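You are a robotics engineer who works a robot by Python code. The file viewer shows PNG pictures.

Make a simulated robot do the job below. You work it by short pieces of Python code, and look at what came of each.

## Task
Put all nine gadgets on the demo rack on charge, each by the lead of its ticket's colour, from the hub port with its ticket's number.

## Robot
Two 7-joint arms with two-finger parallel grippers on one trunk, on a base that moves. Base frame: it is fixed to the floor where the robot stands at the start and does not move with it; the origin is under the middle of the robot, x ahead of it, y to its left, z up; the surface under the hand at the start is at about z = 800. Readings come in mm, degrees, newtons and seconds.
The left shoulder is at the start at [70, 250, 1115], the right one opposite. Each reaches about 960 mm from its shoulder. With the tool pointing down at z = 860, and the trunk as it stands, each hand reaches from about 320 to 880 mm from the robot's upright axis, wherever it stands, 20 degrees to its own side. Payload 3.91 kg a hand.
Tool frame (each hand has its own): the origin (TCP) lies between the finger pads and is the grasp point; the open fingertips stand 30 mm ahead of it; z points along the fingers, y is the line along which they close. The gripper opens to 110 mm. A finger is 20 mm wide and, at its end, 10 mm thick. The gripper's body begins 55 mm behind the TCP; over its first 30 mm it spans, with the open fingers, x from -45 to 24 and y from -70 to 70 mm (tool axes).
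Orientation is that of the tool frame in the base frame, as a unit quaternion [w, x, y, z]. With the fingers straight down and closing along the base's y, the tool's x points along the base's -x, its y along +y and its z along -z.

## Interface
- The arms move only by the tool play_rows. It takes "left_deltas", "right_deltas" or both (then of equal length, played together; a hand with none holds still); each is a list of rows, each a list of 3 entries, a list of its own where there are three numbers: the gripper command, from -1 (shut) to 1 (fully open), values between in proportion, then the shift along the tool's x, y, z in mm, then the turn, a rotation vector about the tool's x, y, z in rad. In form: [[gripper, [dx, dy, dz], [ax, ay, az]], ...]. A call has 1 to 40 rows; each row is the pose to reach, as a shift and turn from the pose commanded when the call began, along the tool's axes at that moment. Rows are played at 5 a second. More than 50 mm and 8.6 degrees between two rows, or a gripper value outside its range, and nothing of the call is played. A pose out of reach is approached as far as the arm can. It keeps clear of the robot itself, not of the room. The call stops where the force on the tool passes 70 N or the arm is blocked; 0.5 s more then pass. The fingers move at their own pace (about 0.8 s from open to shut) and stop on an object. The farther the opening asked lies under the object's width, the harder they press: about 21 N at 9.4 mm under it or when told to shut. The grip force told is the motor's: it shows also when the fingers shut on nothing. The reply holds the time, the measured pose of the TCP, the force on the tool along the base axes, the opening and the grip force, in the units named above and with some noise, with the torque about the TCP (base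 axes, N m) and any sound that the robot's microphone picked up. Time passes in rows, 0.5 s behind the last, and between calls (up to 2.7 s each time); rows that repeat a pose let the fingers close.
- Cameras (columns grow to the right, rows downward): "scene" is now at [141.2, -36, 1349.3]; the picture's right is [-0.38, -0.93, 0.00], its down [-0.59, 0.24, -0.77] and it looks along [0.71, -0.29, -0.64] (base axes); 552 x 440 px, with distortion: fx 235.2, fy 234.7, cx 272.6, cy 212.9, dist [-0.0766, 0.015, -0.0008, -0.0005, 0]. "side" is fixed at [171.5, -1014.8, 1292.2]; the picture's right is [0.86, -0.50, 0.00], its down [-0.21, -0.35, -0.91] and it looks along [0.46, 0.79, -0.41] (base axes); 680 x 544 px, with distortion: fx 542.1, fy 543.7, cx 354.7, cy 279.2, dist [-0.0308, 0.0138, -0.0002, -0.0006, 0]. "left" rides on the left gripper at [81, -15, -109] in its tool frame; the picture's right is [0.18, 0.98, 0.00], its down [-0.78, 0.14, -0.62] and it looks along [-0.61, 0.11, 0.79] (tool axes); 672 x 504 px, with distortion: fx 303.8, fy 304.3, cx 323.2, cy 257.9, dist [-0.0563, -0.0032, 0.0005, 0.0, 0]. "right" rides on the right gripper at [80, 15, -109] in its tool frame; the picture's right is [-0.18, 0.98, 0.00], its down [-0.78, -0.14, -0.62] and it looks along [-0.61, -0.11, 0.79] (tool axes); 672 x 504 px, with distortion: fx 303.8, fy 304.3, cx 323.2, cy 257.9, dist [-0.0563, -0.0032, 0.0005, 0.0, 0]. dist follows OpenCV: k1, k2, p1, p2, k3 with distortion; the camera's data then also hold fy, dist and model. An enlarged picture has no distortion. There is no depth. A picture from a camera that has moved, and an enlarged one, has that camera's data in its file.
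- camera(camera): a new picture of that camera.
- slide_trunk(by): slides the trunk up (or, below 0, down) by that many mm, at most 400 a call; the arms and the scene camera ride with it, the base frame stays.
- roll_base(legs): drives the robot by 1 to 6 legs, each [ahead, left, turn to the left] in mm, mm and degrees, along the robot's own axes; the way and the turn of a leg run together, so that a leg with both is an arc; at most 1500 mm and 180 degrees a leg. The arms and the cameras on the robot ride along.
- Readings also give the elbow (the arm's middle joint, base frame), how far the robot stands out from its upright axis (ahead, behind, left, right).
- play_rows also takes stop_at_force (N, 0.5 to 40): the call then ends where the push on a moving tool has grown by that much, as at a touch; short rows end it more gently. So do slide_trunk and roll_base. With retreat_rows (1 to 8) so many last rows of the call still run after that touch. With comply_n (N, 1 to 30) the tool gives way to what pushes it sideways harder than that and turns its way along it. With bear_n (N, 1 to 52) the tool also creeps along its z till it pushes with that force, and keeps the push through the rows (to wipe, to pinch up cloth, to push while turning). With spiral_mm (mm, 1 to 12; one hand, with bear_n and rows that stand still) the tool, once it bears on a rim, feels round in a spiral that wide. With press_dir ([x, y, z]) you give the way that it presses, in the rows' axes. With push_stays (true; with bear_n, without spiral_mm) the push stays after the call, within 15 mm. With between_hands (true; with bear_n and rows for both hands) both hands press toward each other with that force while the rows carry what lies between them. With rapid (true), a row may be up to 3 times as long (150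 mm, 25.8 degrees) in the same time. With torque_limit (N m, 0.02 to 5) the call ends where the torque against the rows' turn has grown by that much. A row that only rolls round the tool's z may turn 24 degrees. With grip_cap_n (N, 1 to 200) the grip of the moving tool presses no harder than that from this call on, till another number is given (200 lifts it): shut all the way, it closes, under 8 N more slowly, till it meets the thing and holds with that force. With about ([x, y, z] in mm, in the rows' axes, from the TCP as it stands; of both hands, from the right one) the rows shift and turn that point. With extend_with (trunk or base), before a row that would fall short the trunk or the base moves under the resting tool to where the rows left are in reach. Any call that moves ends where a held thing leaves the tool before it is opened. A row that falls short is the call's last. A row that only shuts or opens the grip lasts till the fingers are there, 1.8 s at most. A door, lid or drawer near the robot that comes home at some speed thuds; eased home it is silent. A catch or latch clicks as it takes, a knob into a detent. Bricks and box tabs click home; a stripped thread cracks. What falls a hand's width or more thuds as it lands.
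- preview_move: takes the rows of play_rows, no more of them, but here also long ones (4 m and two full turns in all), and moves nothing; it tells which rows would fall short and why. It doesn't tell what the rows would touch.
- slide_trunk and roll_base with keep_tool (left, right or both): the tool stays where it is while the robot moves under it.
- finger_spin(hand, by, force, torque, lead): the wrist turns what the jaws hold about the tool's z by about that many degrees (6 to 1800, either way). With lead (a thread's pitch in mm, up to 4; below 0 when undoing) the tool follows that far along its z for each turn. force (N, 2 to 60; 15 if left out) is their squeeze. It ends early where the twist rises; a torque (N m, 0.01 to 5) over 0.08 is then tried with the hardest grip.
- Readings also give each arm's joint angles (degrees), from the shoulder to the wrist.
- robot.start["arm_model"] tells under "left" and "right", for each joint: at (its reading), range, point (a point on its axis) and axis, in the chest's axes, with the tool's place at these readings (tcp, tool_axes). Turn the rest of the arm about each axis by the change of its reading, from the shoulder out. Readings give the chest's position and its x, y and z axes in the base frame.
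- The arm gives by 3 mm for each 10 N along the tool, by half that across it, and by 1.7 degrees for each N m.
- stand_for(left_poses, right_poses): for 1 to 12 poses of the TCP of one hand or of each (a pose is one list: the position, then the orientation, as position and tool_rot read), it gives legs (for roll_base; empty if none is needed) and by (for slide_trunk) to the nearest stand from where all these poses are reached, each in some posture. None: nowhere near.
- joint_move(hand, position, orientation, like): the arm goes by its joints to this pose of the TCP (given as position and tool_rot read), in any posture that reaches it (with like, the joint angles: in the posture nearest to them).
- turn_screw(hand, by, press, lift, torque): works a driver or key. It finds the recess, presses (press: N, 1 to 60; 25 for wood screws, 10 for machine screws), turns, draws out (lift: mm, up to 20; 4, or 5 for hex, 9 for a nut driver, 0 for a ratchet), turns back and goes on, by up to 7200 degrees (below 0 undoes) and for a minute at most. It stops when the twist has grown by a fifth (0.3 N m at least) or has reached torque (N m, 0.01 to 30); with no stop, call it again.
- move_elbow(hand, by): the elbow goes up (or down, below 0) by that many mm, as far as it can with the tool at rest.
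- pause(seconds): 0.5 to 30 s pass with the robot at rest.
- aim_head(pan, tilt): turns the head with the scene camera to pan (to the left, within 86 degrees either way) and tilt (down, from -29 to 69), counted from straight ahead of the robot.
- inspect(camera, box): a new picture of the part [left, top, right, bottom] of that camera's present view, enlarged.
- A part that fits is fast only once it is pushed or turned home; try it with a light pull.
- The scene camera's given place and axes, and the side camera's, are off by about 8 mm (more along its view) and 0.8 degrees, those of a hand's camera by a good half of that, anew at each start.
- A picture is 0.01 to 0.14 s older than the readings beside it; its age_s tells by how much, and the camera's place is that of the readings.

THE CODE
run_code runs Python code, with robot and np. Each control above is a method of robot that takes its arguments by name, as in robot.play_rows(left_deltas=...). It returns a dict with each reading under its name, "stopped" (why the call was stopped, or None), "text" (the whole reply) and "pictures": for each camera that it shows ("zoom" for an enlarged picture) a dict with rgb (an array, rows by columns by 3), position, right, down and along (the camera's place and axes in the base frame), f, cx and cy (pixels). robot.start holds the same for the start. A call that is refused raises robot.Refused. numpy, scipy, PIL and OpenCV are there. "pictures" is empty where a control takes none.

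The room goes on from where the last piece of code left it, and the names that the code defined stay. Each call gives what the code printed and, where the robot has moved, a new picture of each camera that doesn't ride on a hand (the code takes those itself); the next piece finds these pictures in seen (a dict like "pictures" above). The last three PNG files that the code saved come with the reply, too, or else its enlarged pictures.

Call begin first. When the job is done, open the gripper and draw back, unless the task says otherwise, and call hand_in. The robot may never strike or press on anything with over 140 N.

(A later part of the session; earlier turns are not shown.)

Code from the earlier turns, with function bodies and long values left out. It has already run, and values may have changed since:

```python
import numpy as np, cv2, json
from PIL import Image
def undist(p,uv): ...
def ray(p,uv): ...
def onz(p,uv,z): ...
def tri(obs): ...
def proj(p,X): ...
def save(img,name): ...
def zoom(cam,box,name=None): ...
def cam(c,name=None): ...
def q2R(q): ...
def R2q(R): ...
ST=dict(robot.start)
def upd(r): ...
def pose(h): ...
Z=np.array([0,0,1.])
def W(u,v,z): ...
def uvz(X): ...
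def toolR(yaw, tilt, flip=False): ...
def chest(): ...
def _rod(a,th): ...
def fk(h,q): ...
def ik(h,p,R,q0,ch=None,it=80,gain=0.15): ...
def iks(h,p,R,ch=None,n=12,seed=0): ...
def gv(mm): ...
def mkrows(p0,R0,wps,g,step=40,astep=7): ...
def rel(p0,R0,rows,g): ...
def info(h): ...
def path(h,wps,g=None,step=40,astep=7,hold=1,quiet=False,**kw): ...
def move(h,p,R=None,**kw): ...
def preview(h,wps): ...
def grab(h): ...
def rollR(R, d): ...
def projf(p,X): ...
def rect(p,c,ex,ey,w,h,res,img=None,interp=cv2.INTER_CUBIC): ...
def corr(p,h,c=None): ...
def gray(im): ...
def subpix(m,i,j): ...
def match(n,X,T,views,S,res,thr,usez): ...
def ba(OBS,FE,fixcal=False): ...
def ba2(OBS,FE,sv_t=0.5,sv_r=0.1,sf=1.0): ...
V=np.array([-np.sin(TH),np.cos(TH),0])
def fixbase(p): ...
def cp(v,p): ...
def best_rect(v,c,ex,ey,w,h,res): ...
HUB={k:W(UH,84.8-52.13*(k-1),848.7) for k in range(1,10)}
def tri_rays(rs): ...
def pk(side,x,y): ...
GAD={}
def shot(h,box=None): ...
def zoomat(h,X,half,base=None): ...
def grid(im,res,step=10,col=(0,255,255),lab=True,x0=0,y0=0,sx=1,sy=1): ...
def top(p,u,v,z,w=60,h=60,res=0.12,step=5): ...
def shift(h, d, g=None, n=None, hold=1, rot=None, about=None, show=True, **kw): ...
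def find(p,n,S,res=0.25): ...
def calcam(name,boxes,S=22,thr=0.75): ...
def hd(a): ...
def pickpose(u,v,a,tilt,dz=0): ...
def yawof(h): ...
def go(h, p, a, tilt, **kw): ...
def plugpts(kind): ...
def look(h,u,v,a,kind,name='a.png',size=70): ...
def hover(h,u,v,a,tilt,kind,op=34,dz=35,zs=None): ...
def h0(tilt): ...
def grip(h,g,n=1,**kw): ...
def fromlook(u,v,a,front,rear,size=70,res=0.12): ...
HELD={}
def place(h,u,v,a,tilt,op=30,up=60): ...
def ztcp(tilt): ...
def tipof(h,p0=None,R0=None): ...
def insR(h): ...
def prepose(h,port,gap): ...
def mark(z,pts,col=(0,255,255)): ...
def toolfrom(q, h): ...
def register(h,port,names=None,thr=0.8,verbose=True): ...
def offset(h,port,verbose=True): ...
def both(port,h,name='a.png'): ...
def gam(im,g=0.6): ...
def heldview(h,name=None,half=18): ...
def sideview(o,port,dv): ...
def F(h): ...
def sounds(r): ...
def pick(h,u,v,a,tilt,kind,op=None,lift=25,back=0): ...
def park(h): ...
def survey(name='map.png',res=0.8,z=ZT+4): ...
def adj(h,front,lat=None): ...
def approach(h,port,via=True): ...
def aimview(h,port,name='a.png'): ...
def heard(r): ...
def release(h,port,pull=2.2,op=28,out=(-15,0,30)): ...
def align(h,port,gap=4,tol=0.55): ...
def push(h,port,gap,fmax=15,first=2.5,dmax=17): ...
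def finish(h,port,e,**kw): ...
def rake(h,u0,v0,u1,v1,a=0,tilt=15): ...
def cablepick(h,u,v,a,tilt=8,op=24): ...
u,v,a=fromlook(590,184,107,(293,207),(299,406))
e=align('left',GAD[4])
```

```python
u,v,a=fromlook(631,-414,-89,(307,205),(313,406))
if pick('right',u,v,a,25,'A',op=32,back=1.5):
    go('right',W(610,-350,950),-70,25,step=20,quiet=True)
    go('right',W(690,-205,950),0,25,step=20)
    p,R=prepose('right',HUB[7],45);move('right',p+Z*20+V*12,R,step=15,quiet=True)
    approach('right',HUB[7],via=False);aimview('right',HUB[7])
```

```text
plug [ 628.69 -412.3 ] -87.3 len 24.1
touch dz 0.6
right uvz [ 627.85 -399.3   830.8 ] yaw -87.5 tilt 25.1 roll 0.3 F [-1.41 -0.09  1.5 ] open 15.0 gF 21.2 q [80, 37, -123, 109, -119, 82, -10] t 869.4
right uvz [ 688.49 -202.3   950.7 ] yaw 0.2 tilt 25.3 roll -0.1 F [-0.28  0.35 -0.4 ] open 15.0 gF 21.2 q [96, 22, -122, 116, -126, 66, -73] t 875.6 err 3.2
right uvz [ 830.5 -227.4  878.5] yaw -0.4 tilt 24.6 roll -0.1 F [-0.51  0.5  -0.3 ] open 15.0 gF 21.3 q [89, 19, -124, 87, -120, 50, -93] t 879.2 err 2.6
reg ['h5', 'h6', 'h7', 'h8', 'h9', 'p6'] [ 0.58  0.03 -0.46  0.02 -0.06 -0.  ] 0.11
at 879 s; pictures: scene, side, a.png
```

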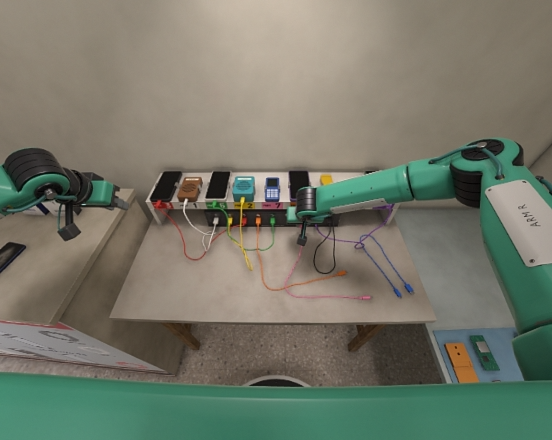

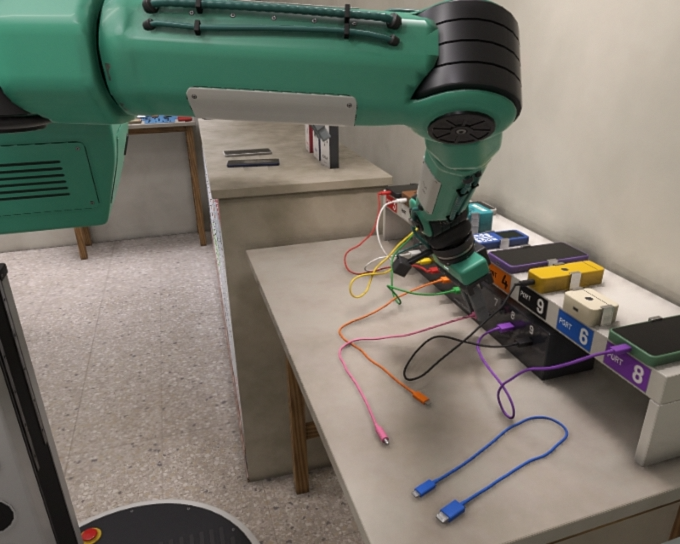

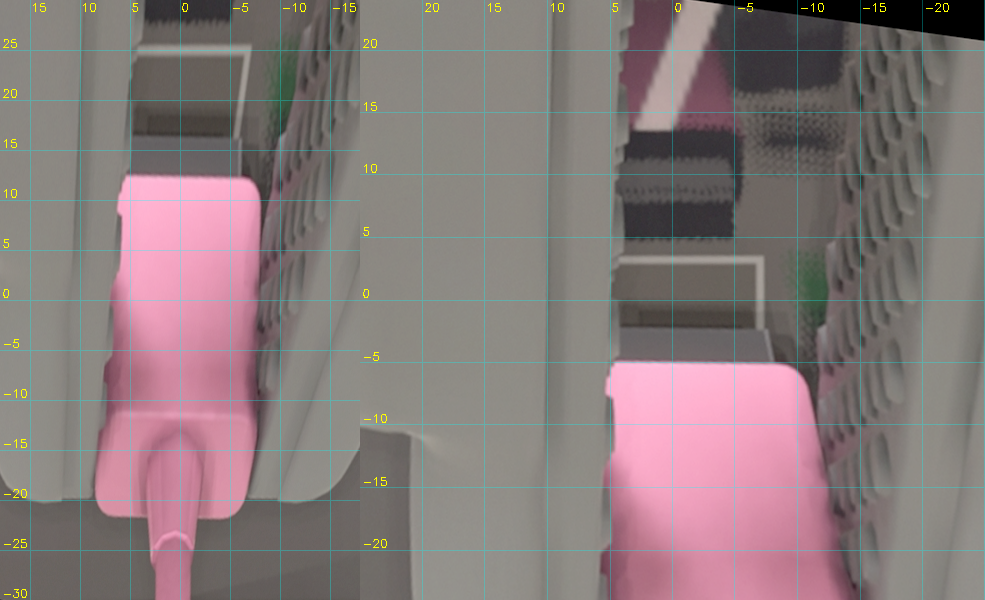

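```python
adj('right',12.4,-0.4)
e=align('right',HUB[7])
if finish('right',HUB[7],e,fmax=16):
    shift('right',(-10,8,80),n=5,show=False);park('right');survey()
```

```text
to go [ 8.44  0.08 -1.31] turn [ 0.07 -0.47  0.13]
to go [ 4.26 -0.4   1.37] turn [ 0.17 -0.06  0.2 ]
to go [3.41 0.8  0.09] turn [ 0.17 -0.08  0.19]
to go [ 4.34 -0.1   0.11] turn [ 0.16 -0.06  0.16]
[(2.5, -4.5, 0.4, -0.3), (4.0, -6.3, -0.2, 0.3), (5.5, -6.8, -0.0, -0.2), (7.0, -8.7, -1.0, 1.0), (8.5, -10.7, -0.4, 0.7), (10.0, -13.9, -1.4, 2.3), (10.8, -14.0, -1.2, 0.8), (11.6, -9.5, -0.6, 1.8), ['heard: snap'], (13.1, -10.6, -0.3, 0.3), (14.6, -13.3, -1.0, 1.2), (15.4, -13.8, -0.6, 2.2), (16.2, -15.9, -2.0, 2.5), (17.0, -18.6, -2.1, 2.2)]
to go [-8.36 -0.03  0.09] snap True
pull [-3.5, -2.6, -1.5, 2.3] to go [-8.4  -0.02  0.  ]
at 905 s; pictures: scene, side, a.png, map.png
```

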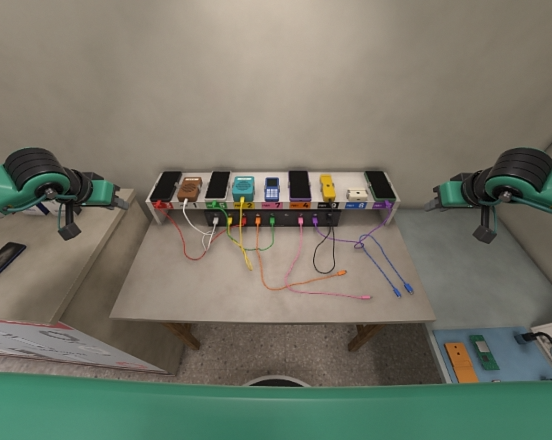

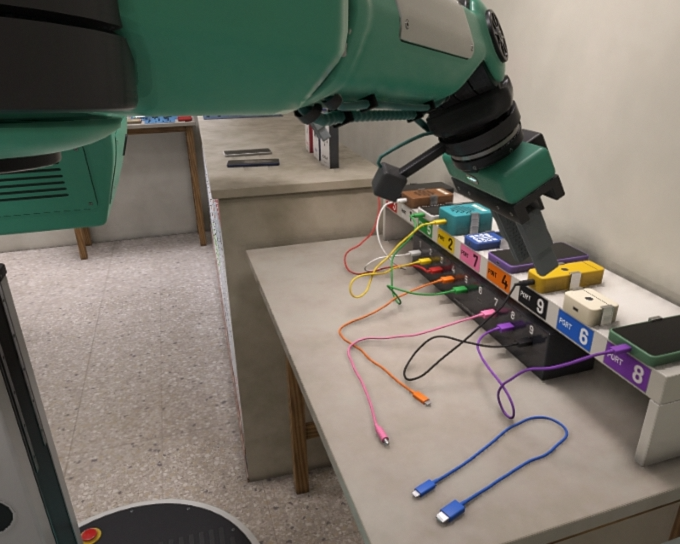

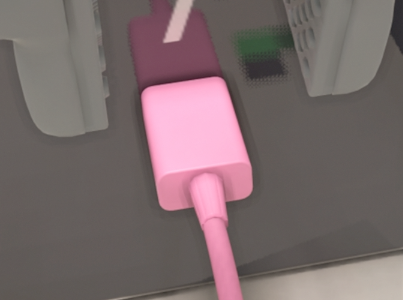

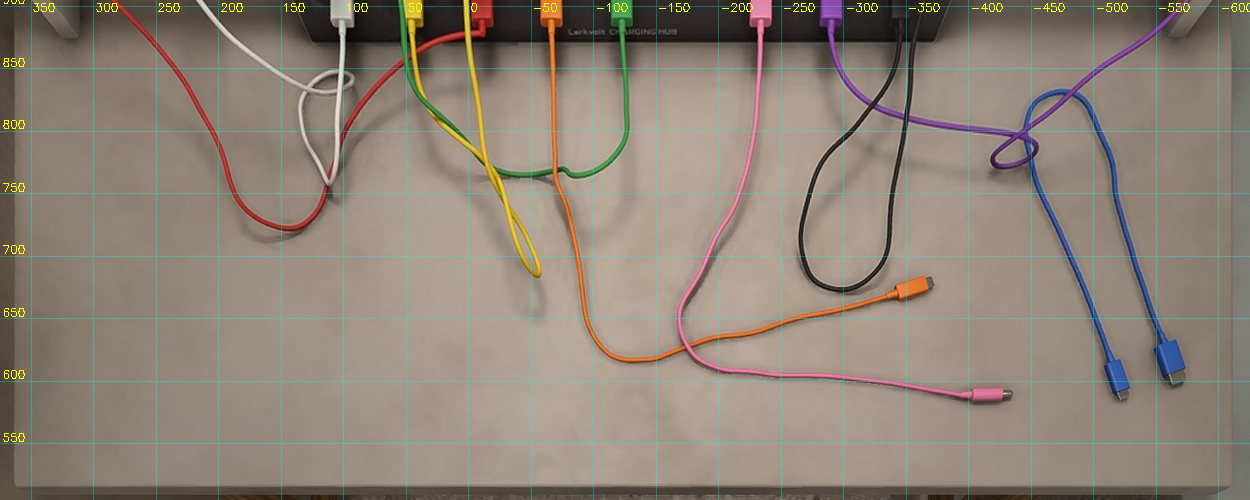

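```python
z=hover('right',617,-561,-167,25,'A',op=34,zs=170);print(uvz(ST['right_elbow']))
```

```text
right uvz [ 627.93 -559.52  865.5 ] yaw -166.7 tilt 25.0 roll -0.1 F [ 0.1  -0.49  0.8 ] open 34.0 gF 0.1 q [85, 58, -121, 95, -86, 78, 22] t 912.1 err 1.6
[ 457.33 -719.57 1252.4 ]
at 912 s; pictures: scene, side, a.png
```

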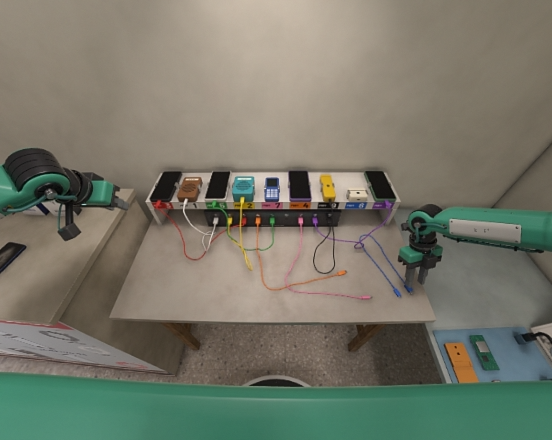

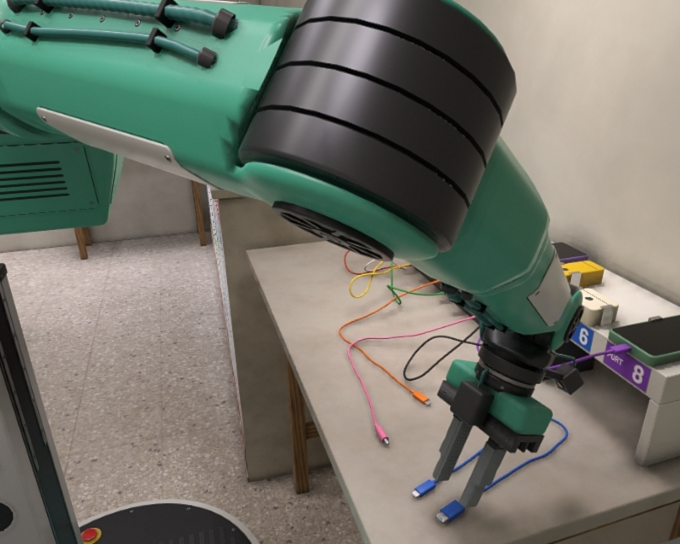

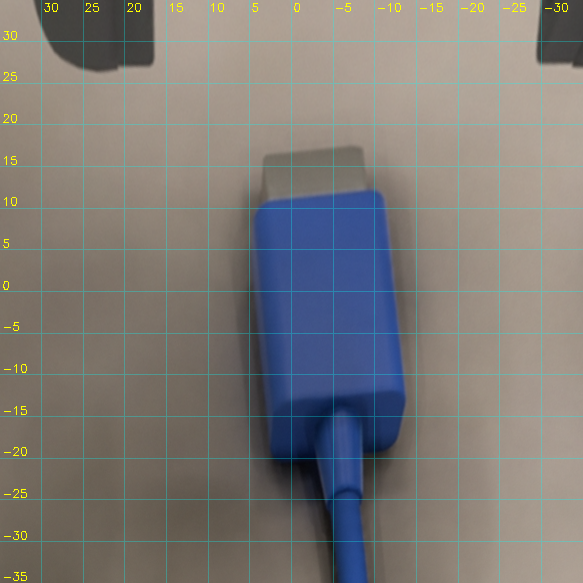

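```python
u,v,a=fromlook(617,-561,-167,(320,195),(337,394))
if pick('right',u,v,a,25,'A',op=32,back=1.5):
    go('right',W(560,-540,890),-160,25,step=15,quiet=True)
    go('right',W(560,-350,950),-100,25,step=15,quiet=True)
    go('right',W(680,-180,970),0,25,step=15)
    p,R=prepose('right',HUB[6],35);move('right',p+Z*30,R,step=15,quiet=True)
    approach('right',HUB[6],via=False);aimview('right',HUB[6])
```

```text
plug [ 616.4  -556.52] -162.1 len 24.0
touch dz 1.3
right uvz [ 631.36 -551.54  831.3 ] yaw -162.0 tilt 25.1 roll 0.0 F [-0.92 -0.5   1.8 ] open 15.0 gF 20.7 q [81, 54, -121, 92, -88, 76, 19] t 918.3
right uvz [ 681.98 -180.57  970.  ] yaw 0.2 tilt 25.2 roll 0.4 F [ 0.41 -0.02 -0.8 ] open 15.1 gF 21.0 q [100, 18, -123, 117, -123, 65, -69] t 929.4 err 2.1
right uvz [ 829.69 -177.4   876.8 ] yaw 0.0 tilt 24.9 roll 0.0 F [-0.21 -0.45 -0.4 ] open 15.1 gF 20.5 q [89, 12, -126, 84, -118, 50, -89] t 933.5 err 2.5
reg ['h4', 'h5', 'h7', 'h8'] [ 0.05 -0.6  -0.15  0.06 -0.07 -0.23] 0.07
at 933 s; pictures: scene, side, a.png
```

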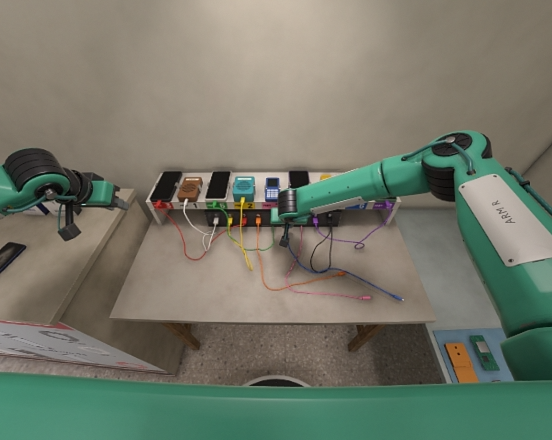

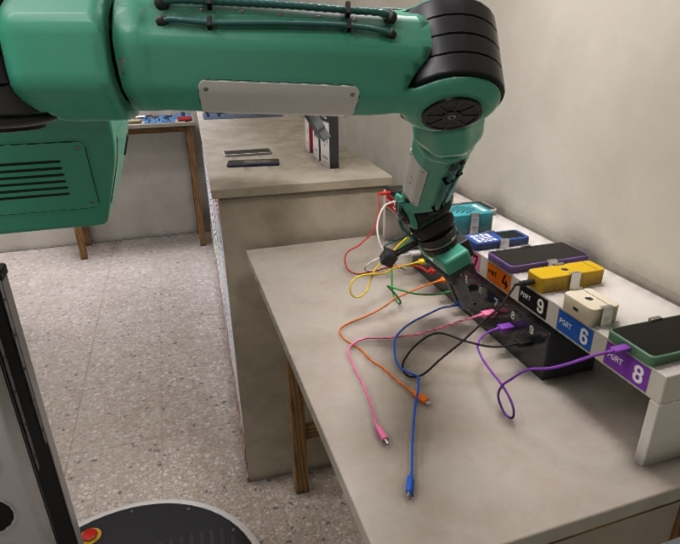

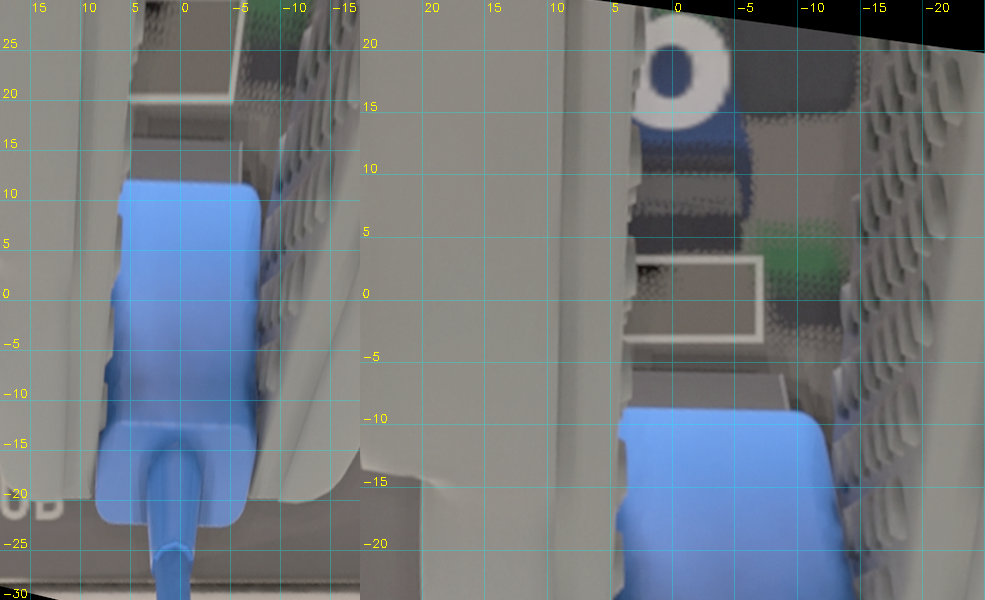

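```python
adj('right',11.8,-0.5)
e=align('right',HUB[6])
if finish('right',HUB[6],e,fmax=16):
    shift('right',(-10,0,80),n=5,show=False);park('right');survey()
```

```text
to go [10.82  1.08  1.04] turn [ 0.05 -0.17 -0.01]
to go [3.38 0.35 0.33] turn [ 0.08 -0.04 -0.02]
[(2.5, -3.3, 0.2, -0.2), (4.0, -7.0, 1.1, 0.0), (5.5, -7.2, 0.4, 0.5), (7.0, -9.5, -1.0, 1.4), (8.5, -12.6, -2.0, 1.2), (9.3, -11.6, -2.6, 0.0), (10.8, -9.2, 0.9, 0.5), ['heard: snap'], (12.3, -10.4, -0.1, 1.2), (13.8, -13.1, -0.3, 1.3), (14.6, -13.0, 0.0, 0.5), (15.4, -14.6, -0.8, -1.2), (16.2, -17.9, -2.3, 0.2)]
to go [-8.46  0.24  0.36] snap True
pull [-3.5, 0.0, 2.9] to go [-8.39  0.31  0.19]
at 957 s; pictures: scene, side, a.png, map.png
```

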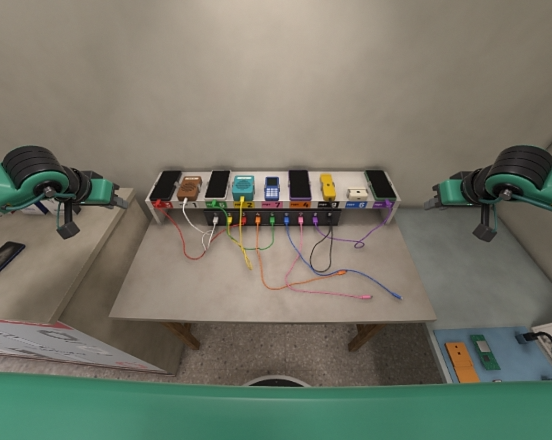

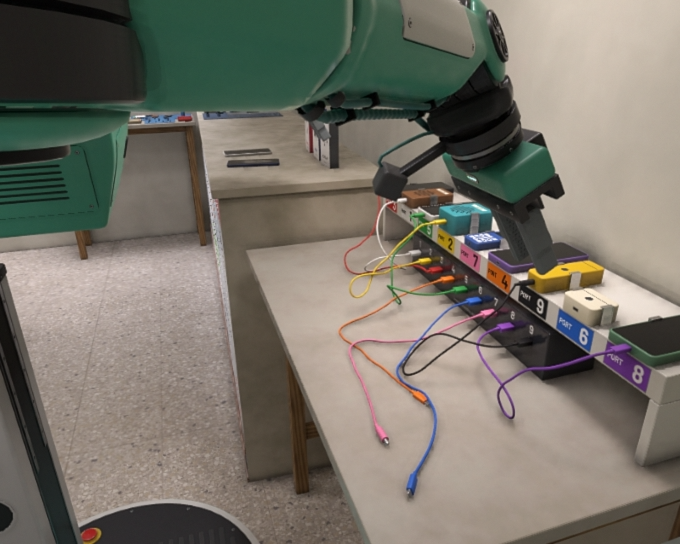

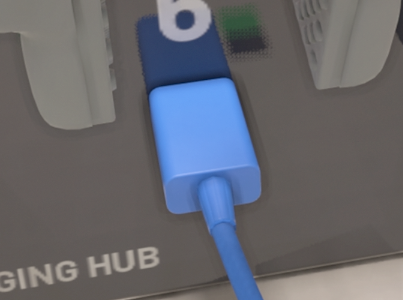

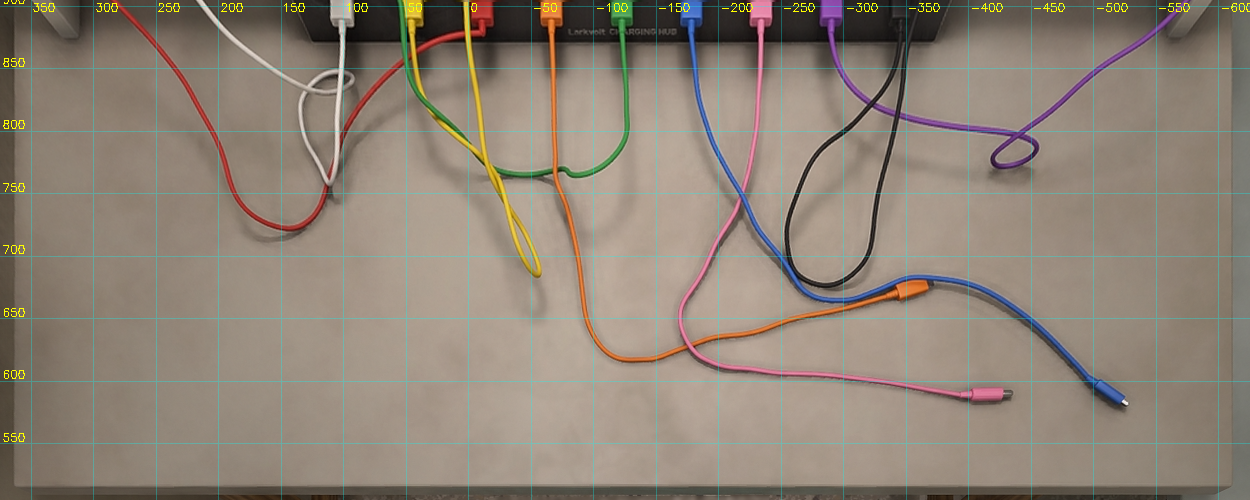

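```python
z=hover('right',590,-511,-128,15,'C',op=28,zs=150)
z2=zoom('side',[370,460,450,524]);save(cv2.resize(z2['rgb'],None,fx=.6,fy=.6),'b.png')
```

```text
right uvz [ 593.16 -504.5   866.  ] yaw -128.1 tilt 14.9 roll 0.1 F [ 0.12 -0.08 -0.1 ] open 27.9 gF 0.1 q [85, 60, -122, 114, -107, 73, 7] t 963.7 err 1.8
at 964 s; pictures: scene, side, a.png, b.png
```

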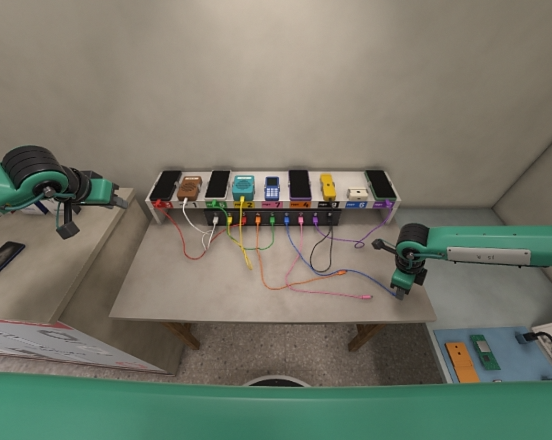

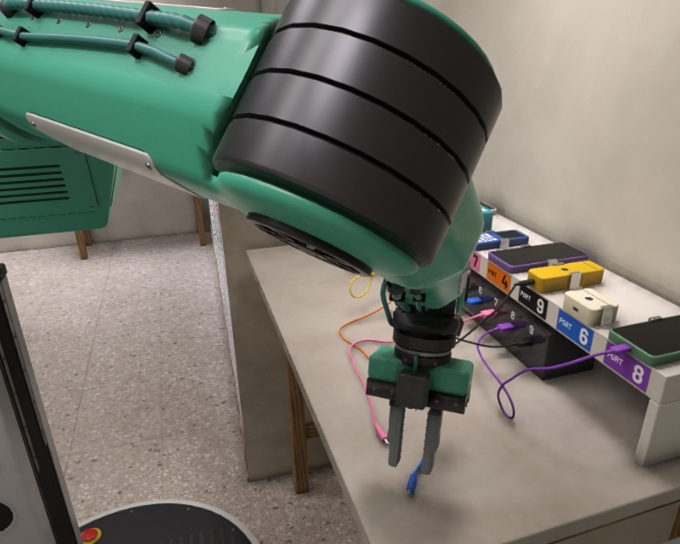

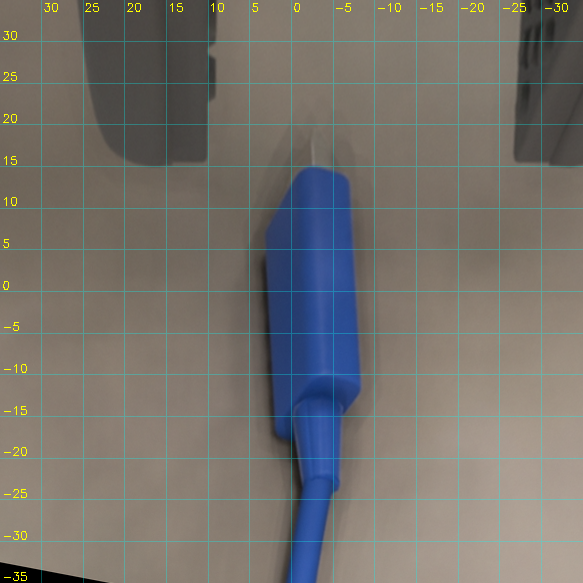

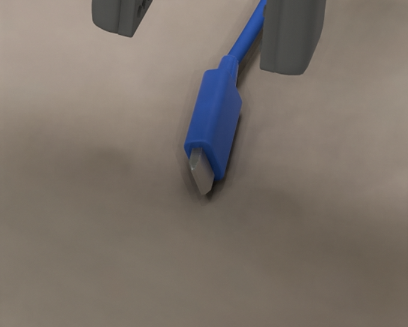

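```python
f,l=hd(-125);c=W(590,-511,0)+hd(-128)[0]*(-2)+hd(-128)[1]*(-1.5)
p=c+l*22+Z*ztcp(6)-f*0
go('right',p+Z*30,-125,6,g=gv(3),quiet=True);move('right',p+Z*8,quiet=True,step=10)
r=shift('right',(0,0,-12),n=12,hold=0,stop_at_force=4.5,show=False);print(r['stopped'],pose('right')[0][2]-ztcp(6))
shift('right',(0,0,7),n=2,show=False)
shift('right',uvz(-l*26),n=13,stop_at_force=5)
shift('right',(0,0,35),n=5,show=False)
cc=uvz(c-l*9);z=hover('right',cc[0],cc[1],-125,15,'C',op=28,zs=5);print(cc)
```

```text
stopped in row 10 (right hand): the force on the tool changed by as much as was asked; the commanded pose now lies on the row's line, as far along as the tool got 1.0162095821831372
right uvz [ 585.02 -506.62  839.2 ] yaw -125.0 tilt 6.0 roll 0.2 F [-0.01  0.51 -0.6 ] open 2.3 gF 0.0 q [81, 64, -121, 115, -113, 63, 4] t 971.7 | None
right uvz [ 588.99 -497.3   864.6 ] yaw -125.1 tilt 15.0 roll -0.2 F [ 0.3  -0.45  0.2 ] open 28.3 gF 0.0 q [83, 59, -120, 114, -108, 74, 6] t 974.6 err 2.1
[ 582.68 -503.34    0.  ]
at 975 s; pictures: scene, side, a.png
```

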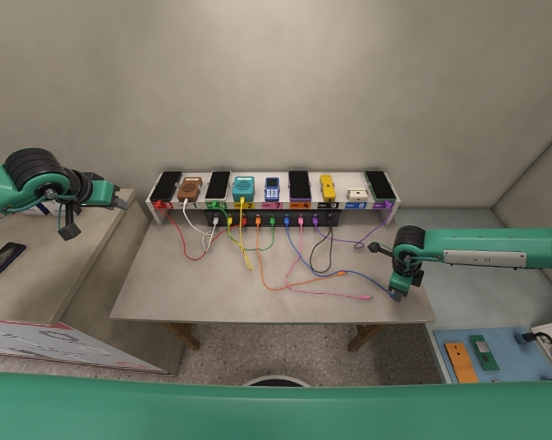

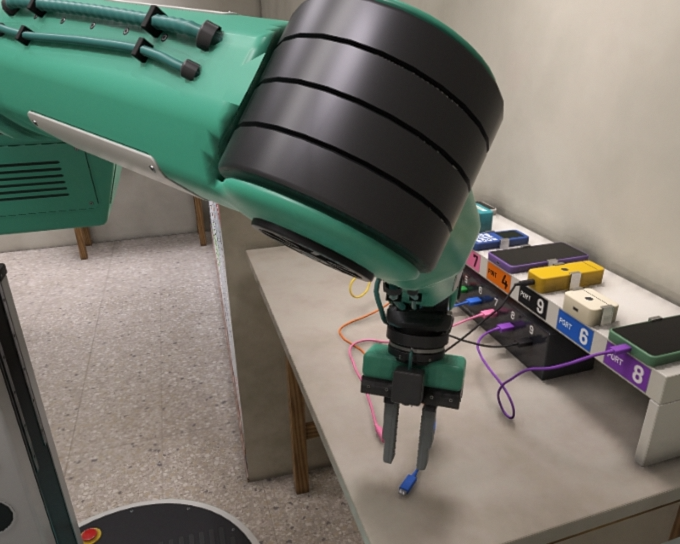

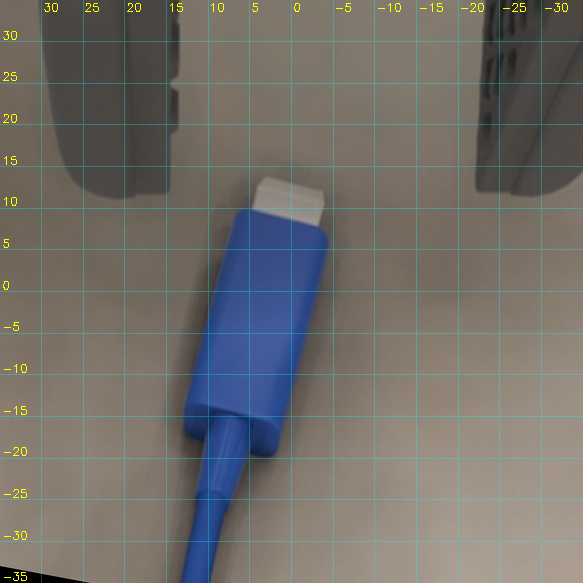

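```python
u,v,a=fromlook(cc[0],cc[1],-125,(284,217),(234,411))
p,R=pickpose(u,v,a,15,30);go('right',p,a,15,quiet=True)
if pick('right',u,v,a,15,'C',op=26,back=2):
    go('right',W(600,-450,1030),-100,15,step=20,quiet=True)
    go('right',W(730,-420,1050),0,15,step=20)
    approach('right',GAD[8]);aimview('right',GAD[8])
```

```text
plug [ 587.41 -503.28] -139.5 len 24.0
touch dz 1.0
right uvz [ 594.61 -495.81  831.5 ] yaw -139.3 tilt 15.0 roll 0.1 F [-0.12  0.59  1.2 ] open 11.2 gF 21.4 q [78, 57, -118, 109, -106, 71, 16] t 981.3
right uvz [ 729.87 -418.92 1049.8 ] yaw 0.1 tilt 15.0 roll 0.2 F [-0.55 -0.32  0.5 ] open 11.1 gF 21.0 q [100, 56, -111, 115, -104, 69, -118] t 989.0 err 1.1
right uvz [ 835.19 -416.79  976.1 ] yaw 0.0 tilt 15.0 roll -0.4 F [ 1.02  0.01 -0.4 ] open 11.1 gF 21.4 q [93, 45, -112, 93, -102, 60, -127] t 992.2 err 0.8
reg ['h9', 'l7', 'l8', 'l9', 'r6', 'r7', 'r8', 't7', 'w7', 'w9'] [-0.01 -0.9   0.74  0.11  0.03 -0.04] 0.09
at 992 s; pictures: scene, side, a.png
```

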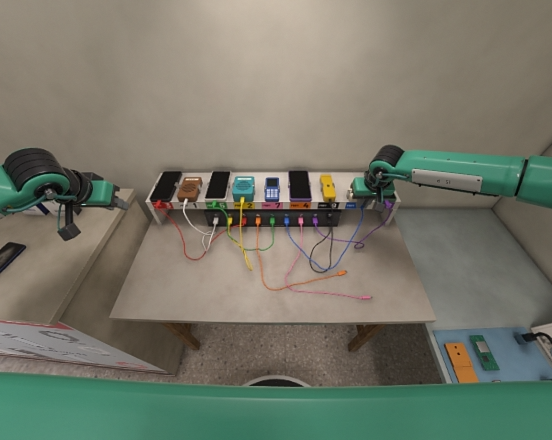

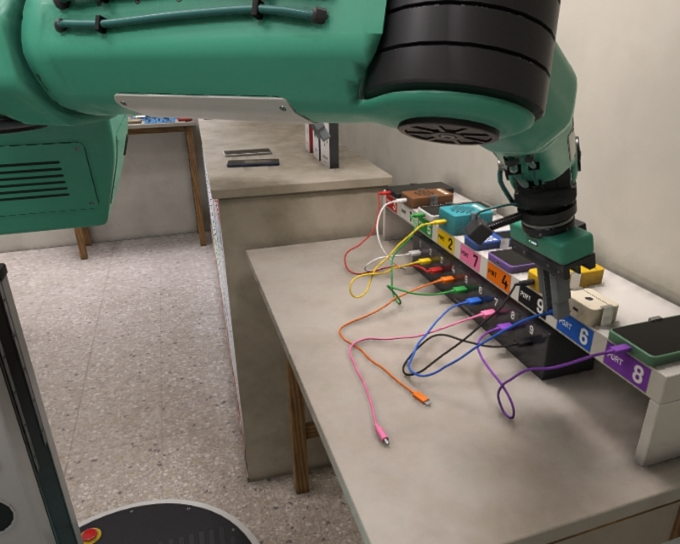

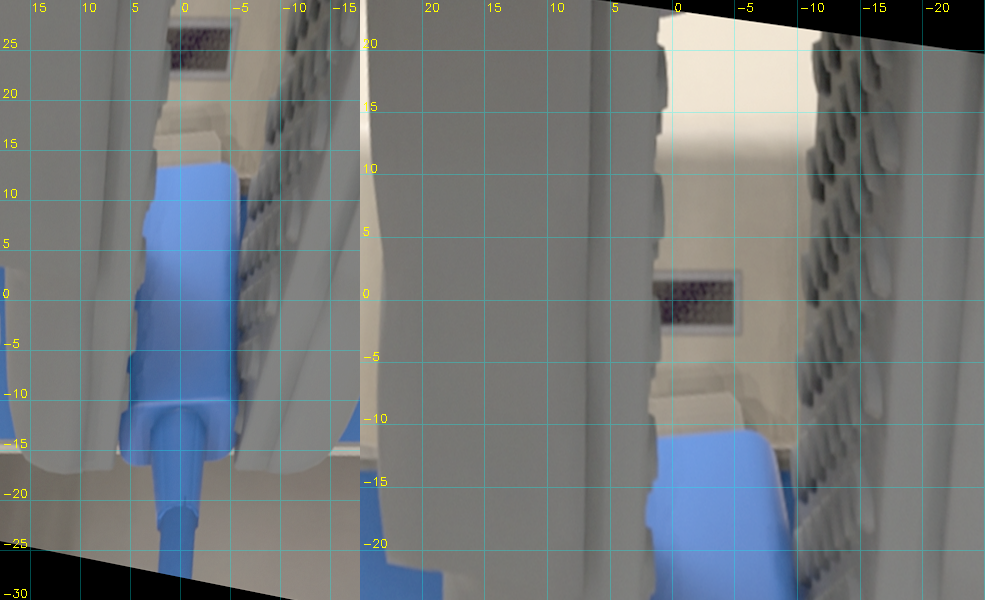

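```python
def offset(h,port,verbose=True):
    (p0,R0),x=register(h,port,verbose=verbose);e=uvz(port-tipof(h,p0,R0));f=uvz(R0@HELD[h]['f']);y=uvz(R0[:,1])
    ang=np.degrees([-y[2],f[2],-f[1]]);ang[0]+=HELD[h].get('roll',0)
    if verbose: print('to go',e,'turn',ang)
    return e,ang
adj('right',13.3,-0.2);HELD['right']['roll']=4
e=align('right',GAD[8]);aimview('right',GAD[8],'b.png')
if finish('right',GAD[8],e,fmax=14.5):
    shift('right',(-10,0,50),n=4,show=False);park('right');survey()
```

```text
to go [ 9.09 -0.22  1.05] turn [ 4.37 -0.17 -0.09]
to go [ 3.49  0.41 -0.58] turn [-0.15  0.15  0.37]
to go [4.35 1.1  0.54] turn [-0.15  0.21  0.39]
to go [ 4.17 -0.07 -0.04] turn [-0.16  0.25  0.36]
reg ['l7', 'l8', 'l9', 'r6', 'r7', 'r8', 't7', 'w9'] [ 1.01 -1.29  0.49  0.17  0.06  0.13] 0.13
[(2.5, -3.3, -0.3, -2.3), (4.0, -5.6, -0.6, -1.8), (5.5, -6.6, -0.2, 1.0), (7.0, -8.7, -0.2, -0.6), (8.5, -10.5, -1.3, 1.0), (10.0, -6.5, 0.6, -2.5), ['heard: snap'], (11.5, -8.1, -0.9, 0.4), (13.0, -13.6, 0.3, 0.9), (13.8, -15.7, 0.5, 1.8)]
to go [-7.26  0.19  0.99] snap True
pull [-2.0, 2.7] to go [-7.16  0.21  0.88]
at 1011 s; pictures: scene, side, b.png, a.png, map.png
```

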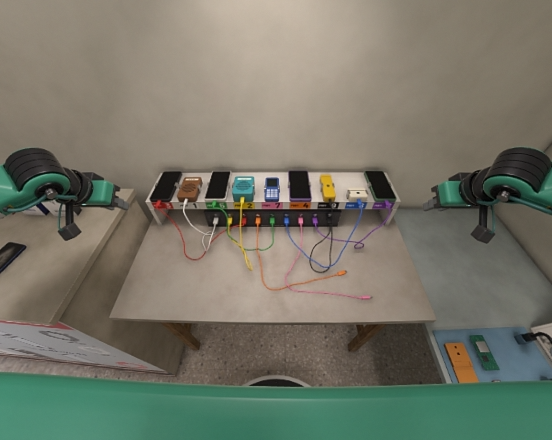

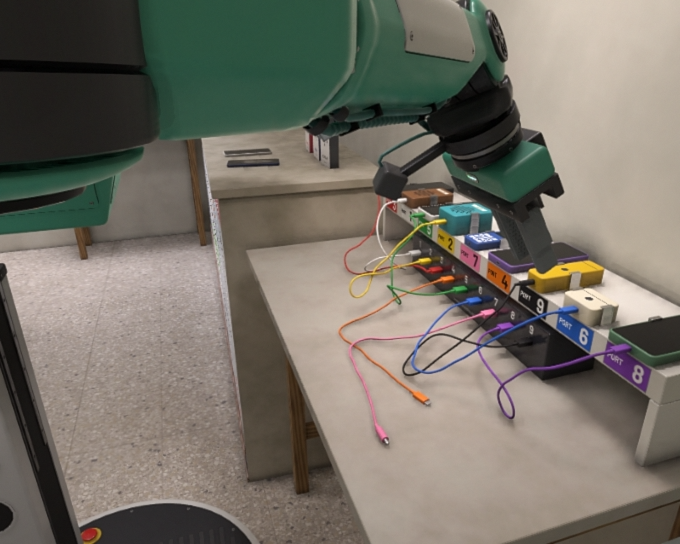

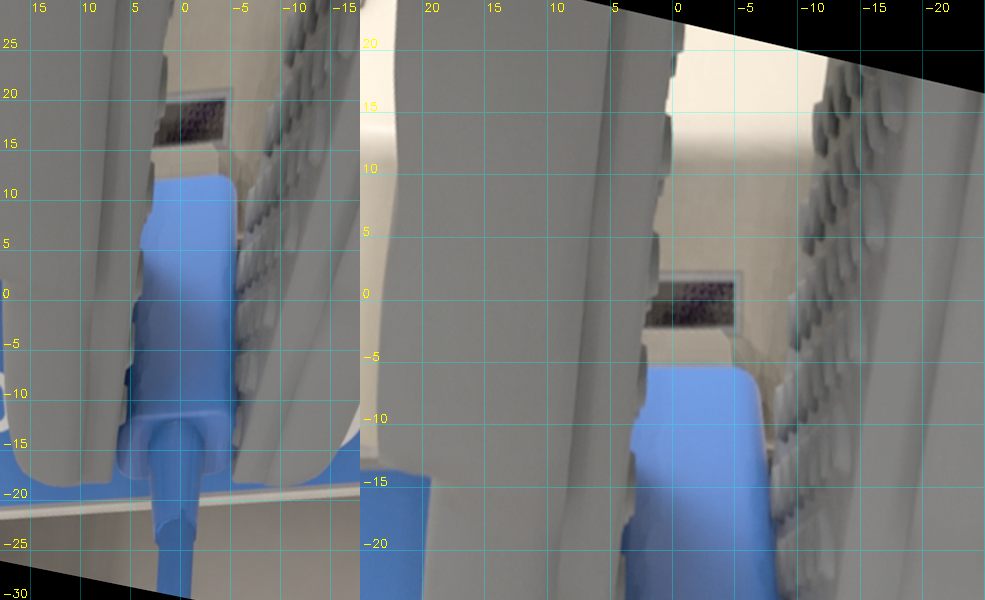

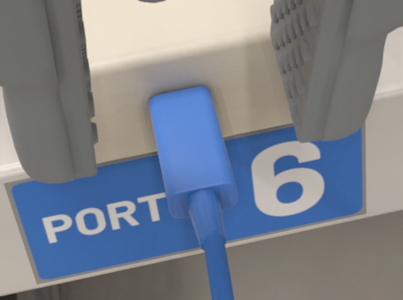

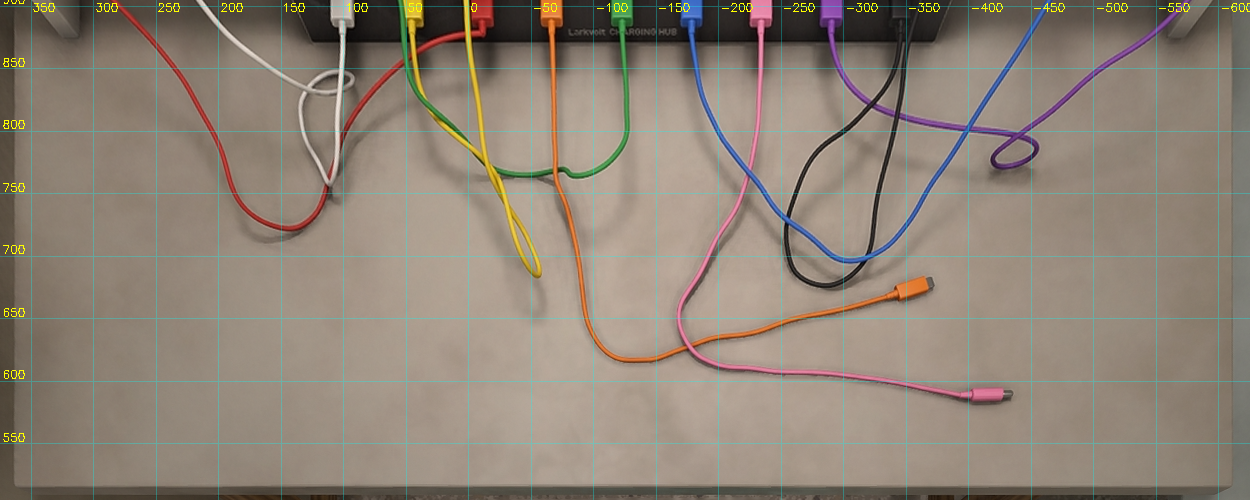

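```python
z=hover('right',590,-416,-89,15,'B',op=26,zs=150)
```

```text
right uvz [ 585.88 -405.78  865.7 ] yaw -88.7 tilt 15.2 roll 0.1 F [ 0.3  -0.45 -0.2 ] open 25.8 gF 0.1 q [79, 49, -117, 120, -120, 79, -11] t 1016.4 err 4.6
at 1016 s; pictures: scene, side, a.png
```

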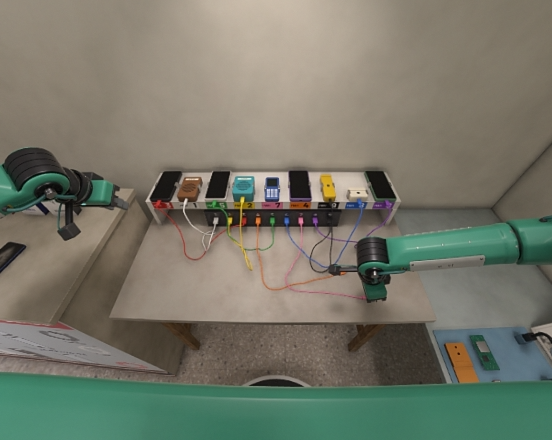

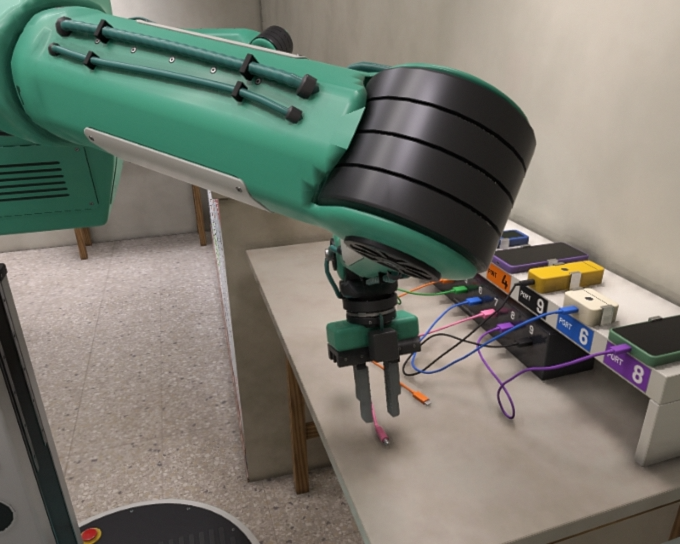

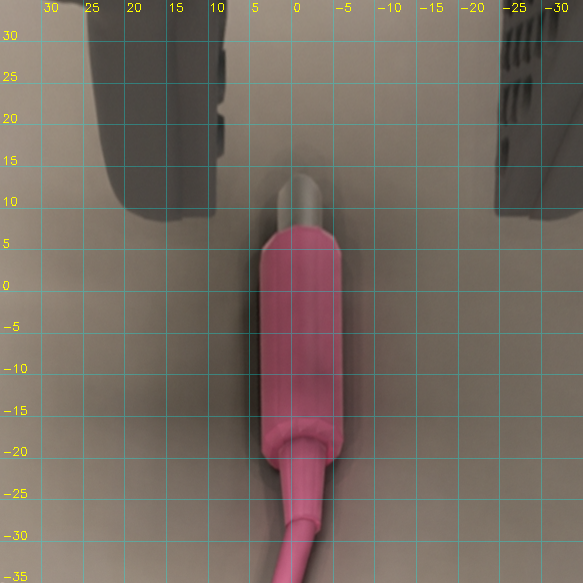

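```python
u,v,a=fromlook(590,-416,-89,(302,226),(304,421))
if pick('right',u,v,a,15,'B',op=24,back=2):
    go('right',W(590,-330,1000),-70,15,step=20,quiet=True)
    go('right',W(690,-130,1050),0,15,step=20)
    approach('right',GAD[5]);aimview('right',GAD[5])
```

```text
plug [ 588.49 -412.13] -88.4 len 23.4
touch dz 0.7
right uvz [ 589.   -403.59  831.4 ] yaw -88.5 tilt 14.6 roll -0.1 F [ 0.65 -0.17  1.8 ] open 9.0 gF 21.2 q [75, 47, -117, 116, -122, 76, -11] t 1023.3
right uvz [ 692.16 -129.38 1048.2 ] yaw -0.1 tilt 15.0 roll 0.3 F [-0.53 -0.42 -1.  ] open 9.0 gF 21.2 q [96, 18, -103, 109, -104, 78, -86] t 1029.6 err 2.9
right uvz [ 831.94 -123.48  967.4 ] yaw 0.2 tilt 15.0 roll 0.4 F [ 0.42 -0.53 -0.4 ] open 9.0 gF 20.7 q [88, 11, -105, 80, -104, 69, -107] t 1033.0 err 1.9
reg ['h4', 'h6', 'h7', 'h8', 'h9', 'l5', 'l6', 'l7', 'r3', 'r4', 'r5', 'r6', 't4', 't6', 'w6', 'w7'] [ 0.65 -0.85  1.03  0.08  0.02  0.12] 0.09
at 1033 s; pictures: scene, side, a.png
```

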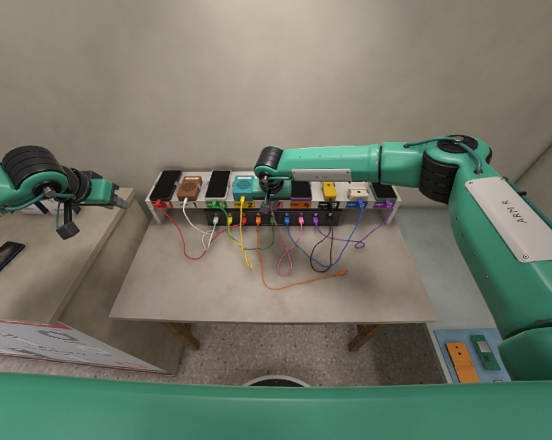

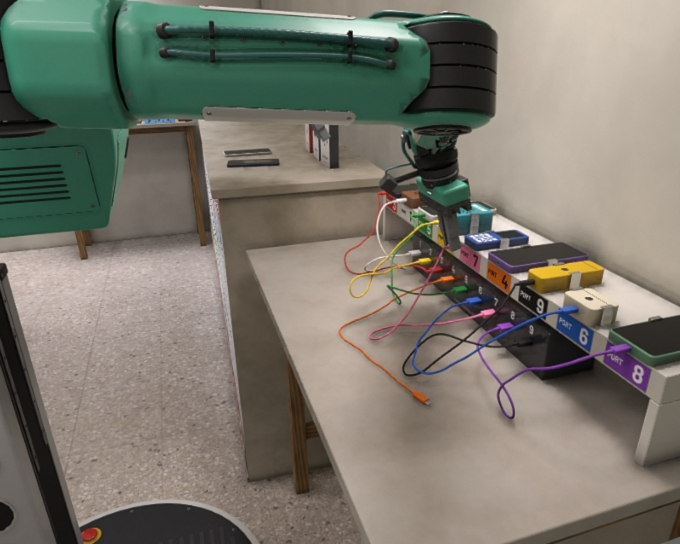

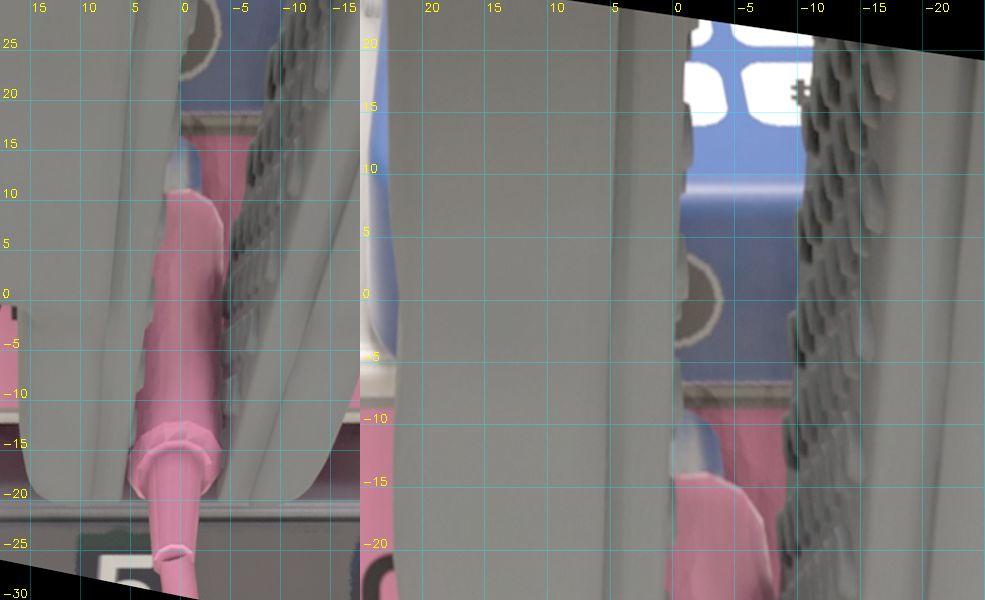

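```python
adj('right',11.0,-0.2)
e=align('right',GAD[5])
if finish('right',GAD[5],e,fmax=15):
    save(np.array(Image.open('a.png')),'b.png')
    shift('right',(-10,0,50),n=4,show=False);go('right',W(700,-260,1050),-30,15,quiet=True)
    z=hover('right',674,-354,-73,15,'C',op=24,zs=130,dz=45)
```

```text
to go [11.51 -0.35  2.05] turn [-0.25  0.06 -0.21]
to go [ 3.74 -0.24 -0.21] turn [-0.21 -0.16 -0.17]
[(2.5, -2.9, 0.3, 0.4), (4.0, -4.9, -2.3, 0.5), (5.5, -5.6, -2.3, 0.9), (7.0, -8.0, -1.1, 0.2), (8.5, -10.2, -3.6, 0.6), (10.0, -8.2, -2.7, 0.5), ['heard: snap'], (11.5, -9.0, -2.9, -0.2), (13.0, -11.2, -2.5, 0.2), (14.5, -16.0, -3.8, 0.9)]
to go [-8.12  0.11  0.17] snap True
pull [-1.1, 2.0, 4.7] to go [-8.1   0.18  0.11]
right uvz [ 669.06 -346.49  876.1 ] yaw -73.1 tilt 14.8 roll 0.0 F [-0.48 -0.61  0.8 ] open 24.1 gF 0.1 q [82, 38, -114, 109, -115, 78, -28] t 1054.8 err 2.7
at 1055 s; pictures: scene, side, b.png, a.png
```

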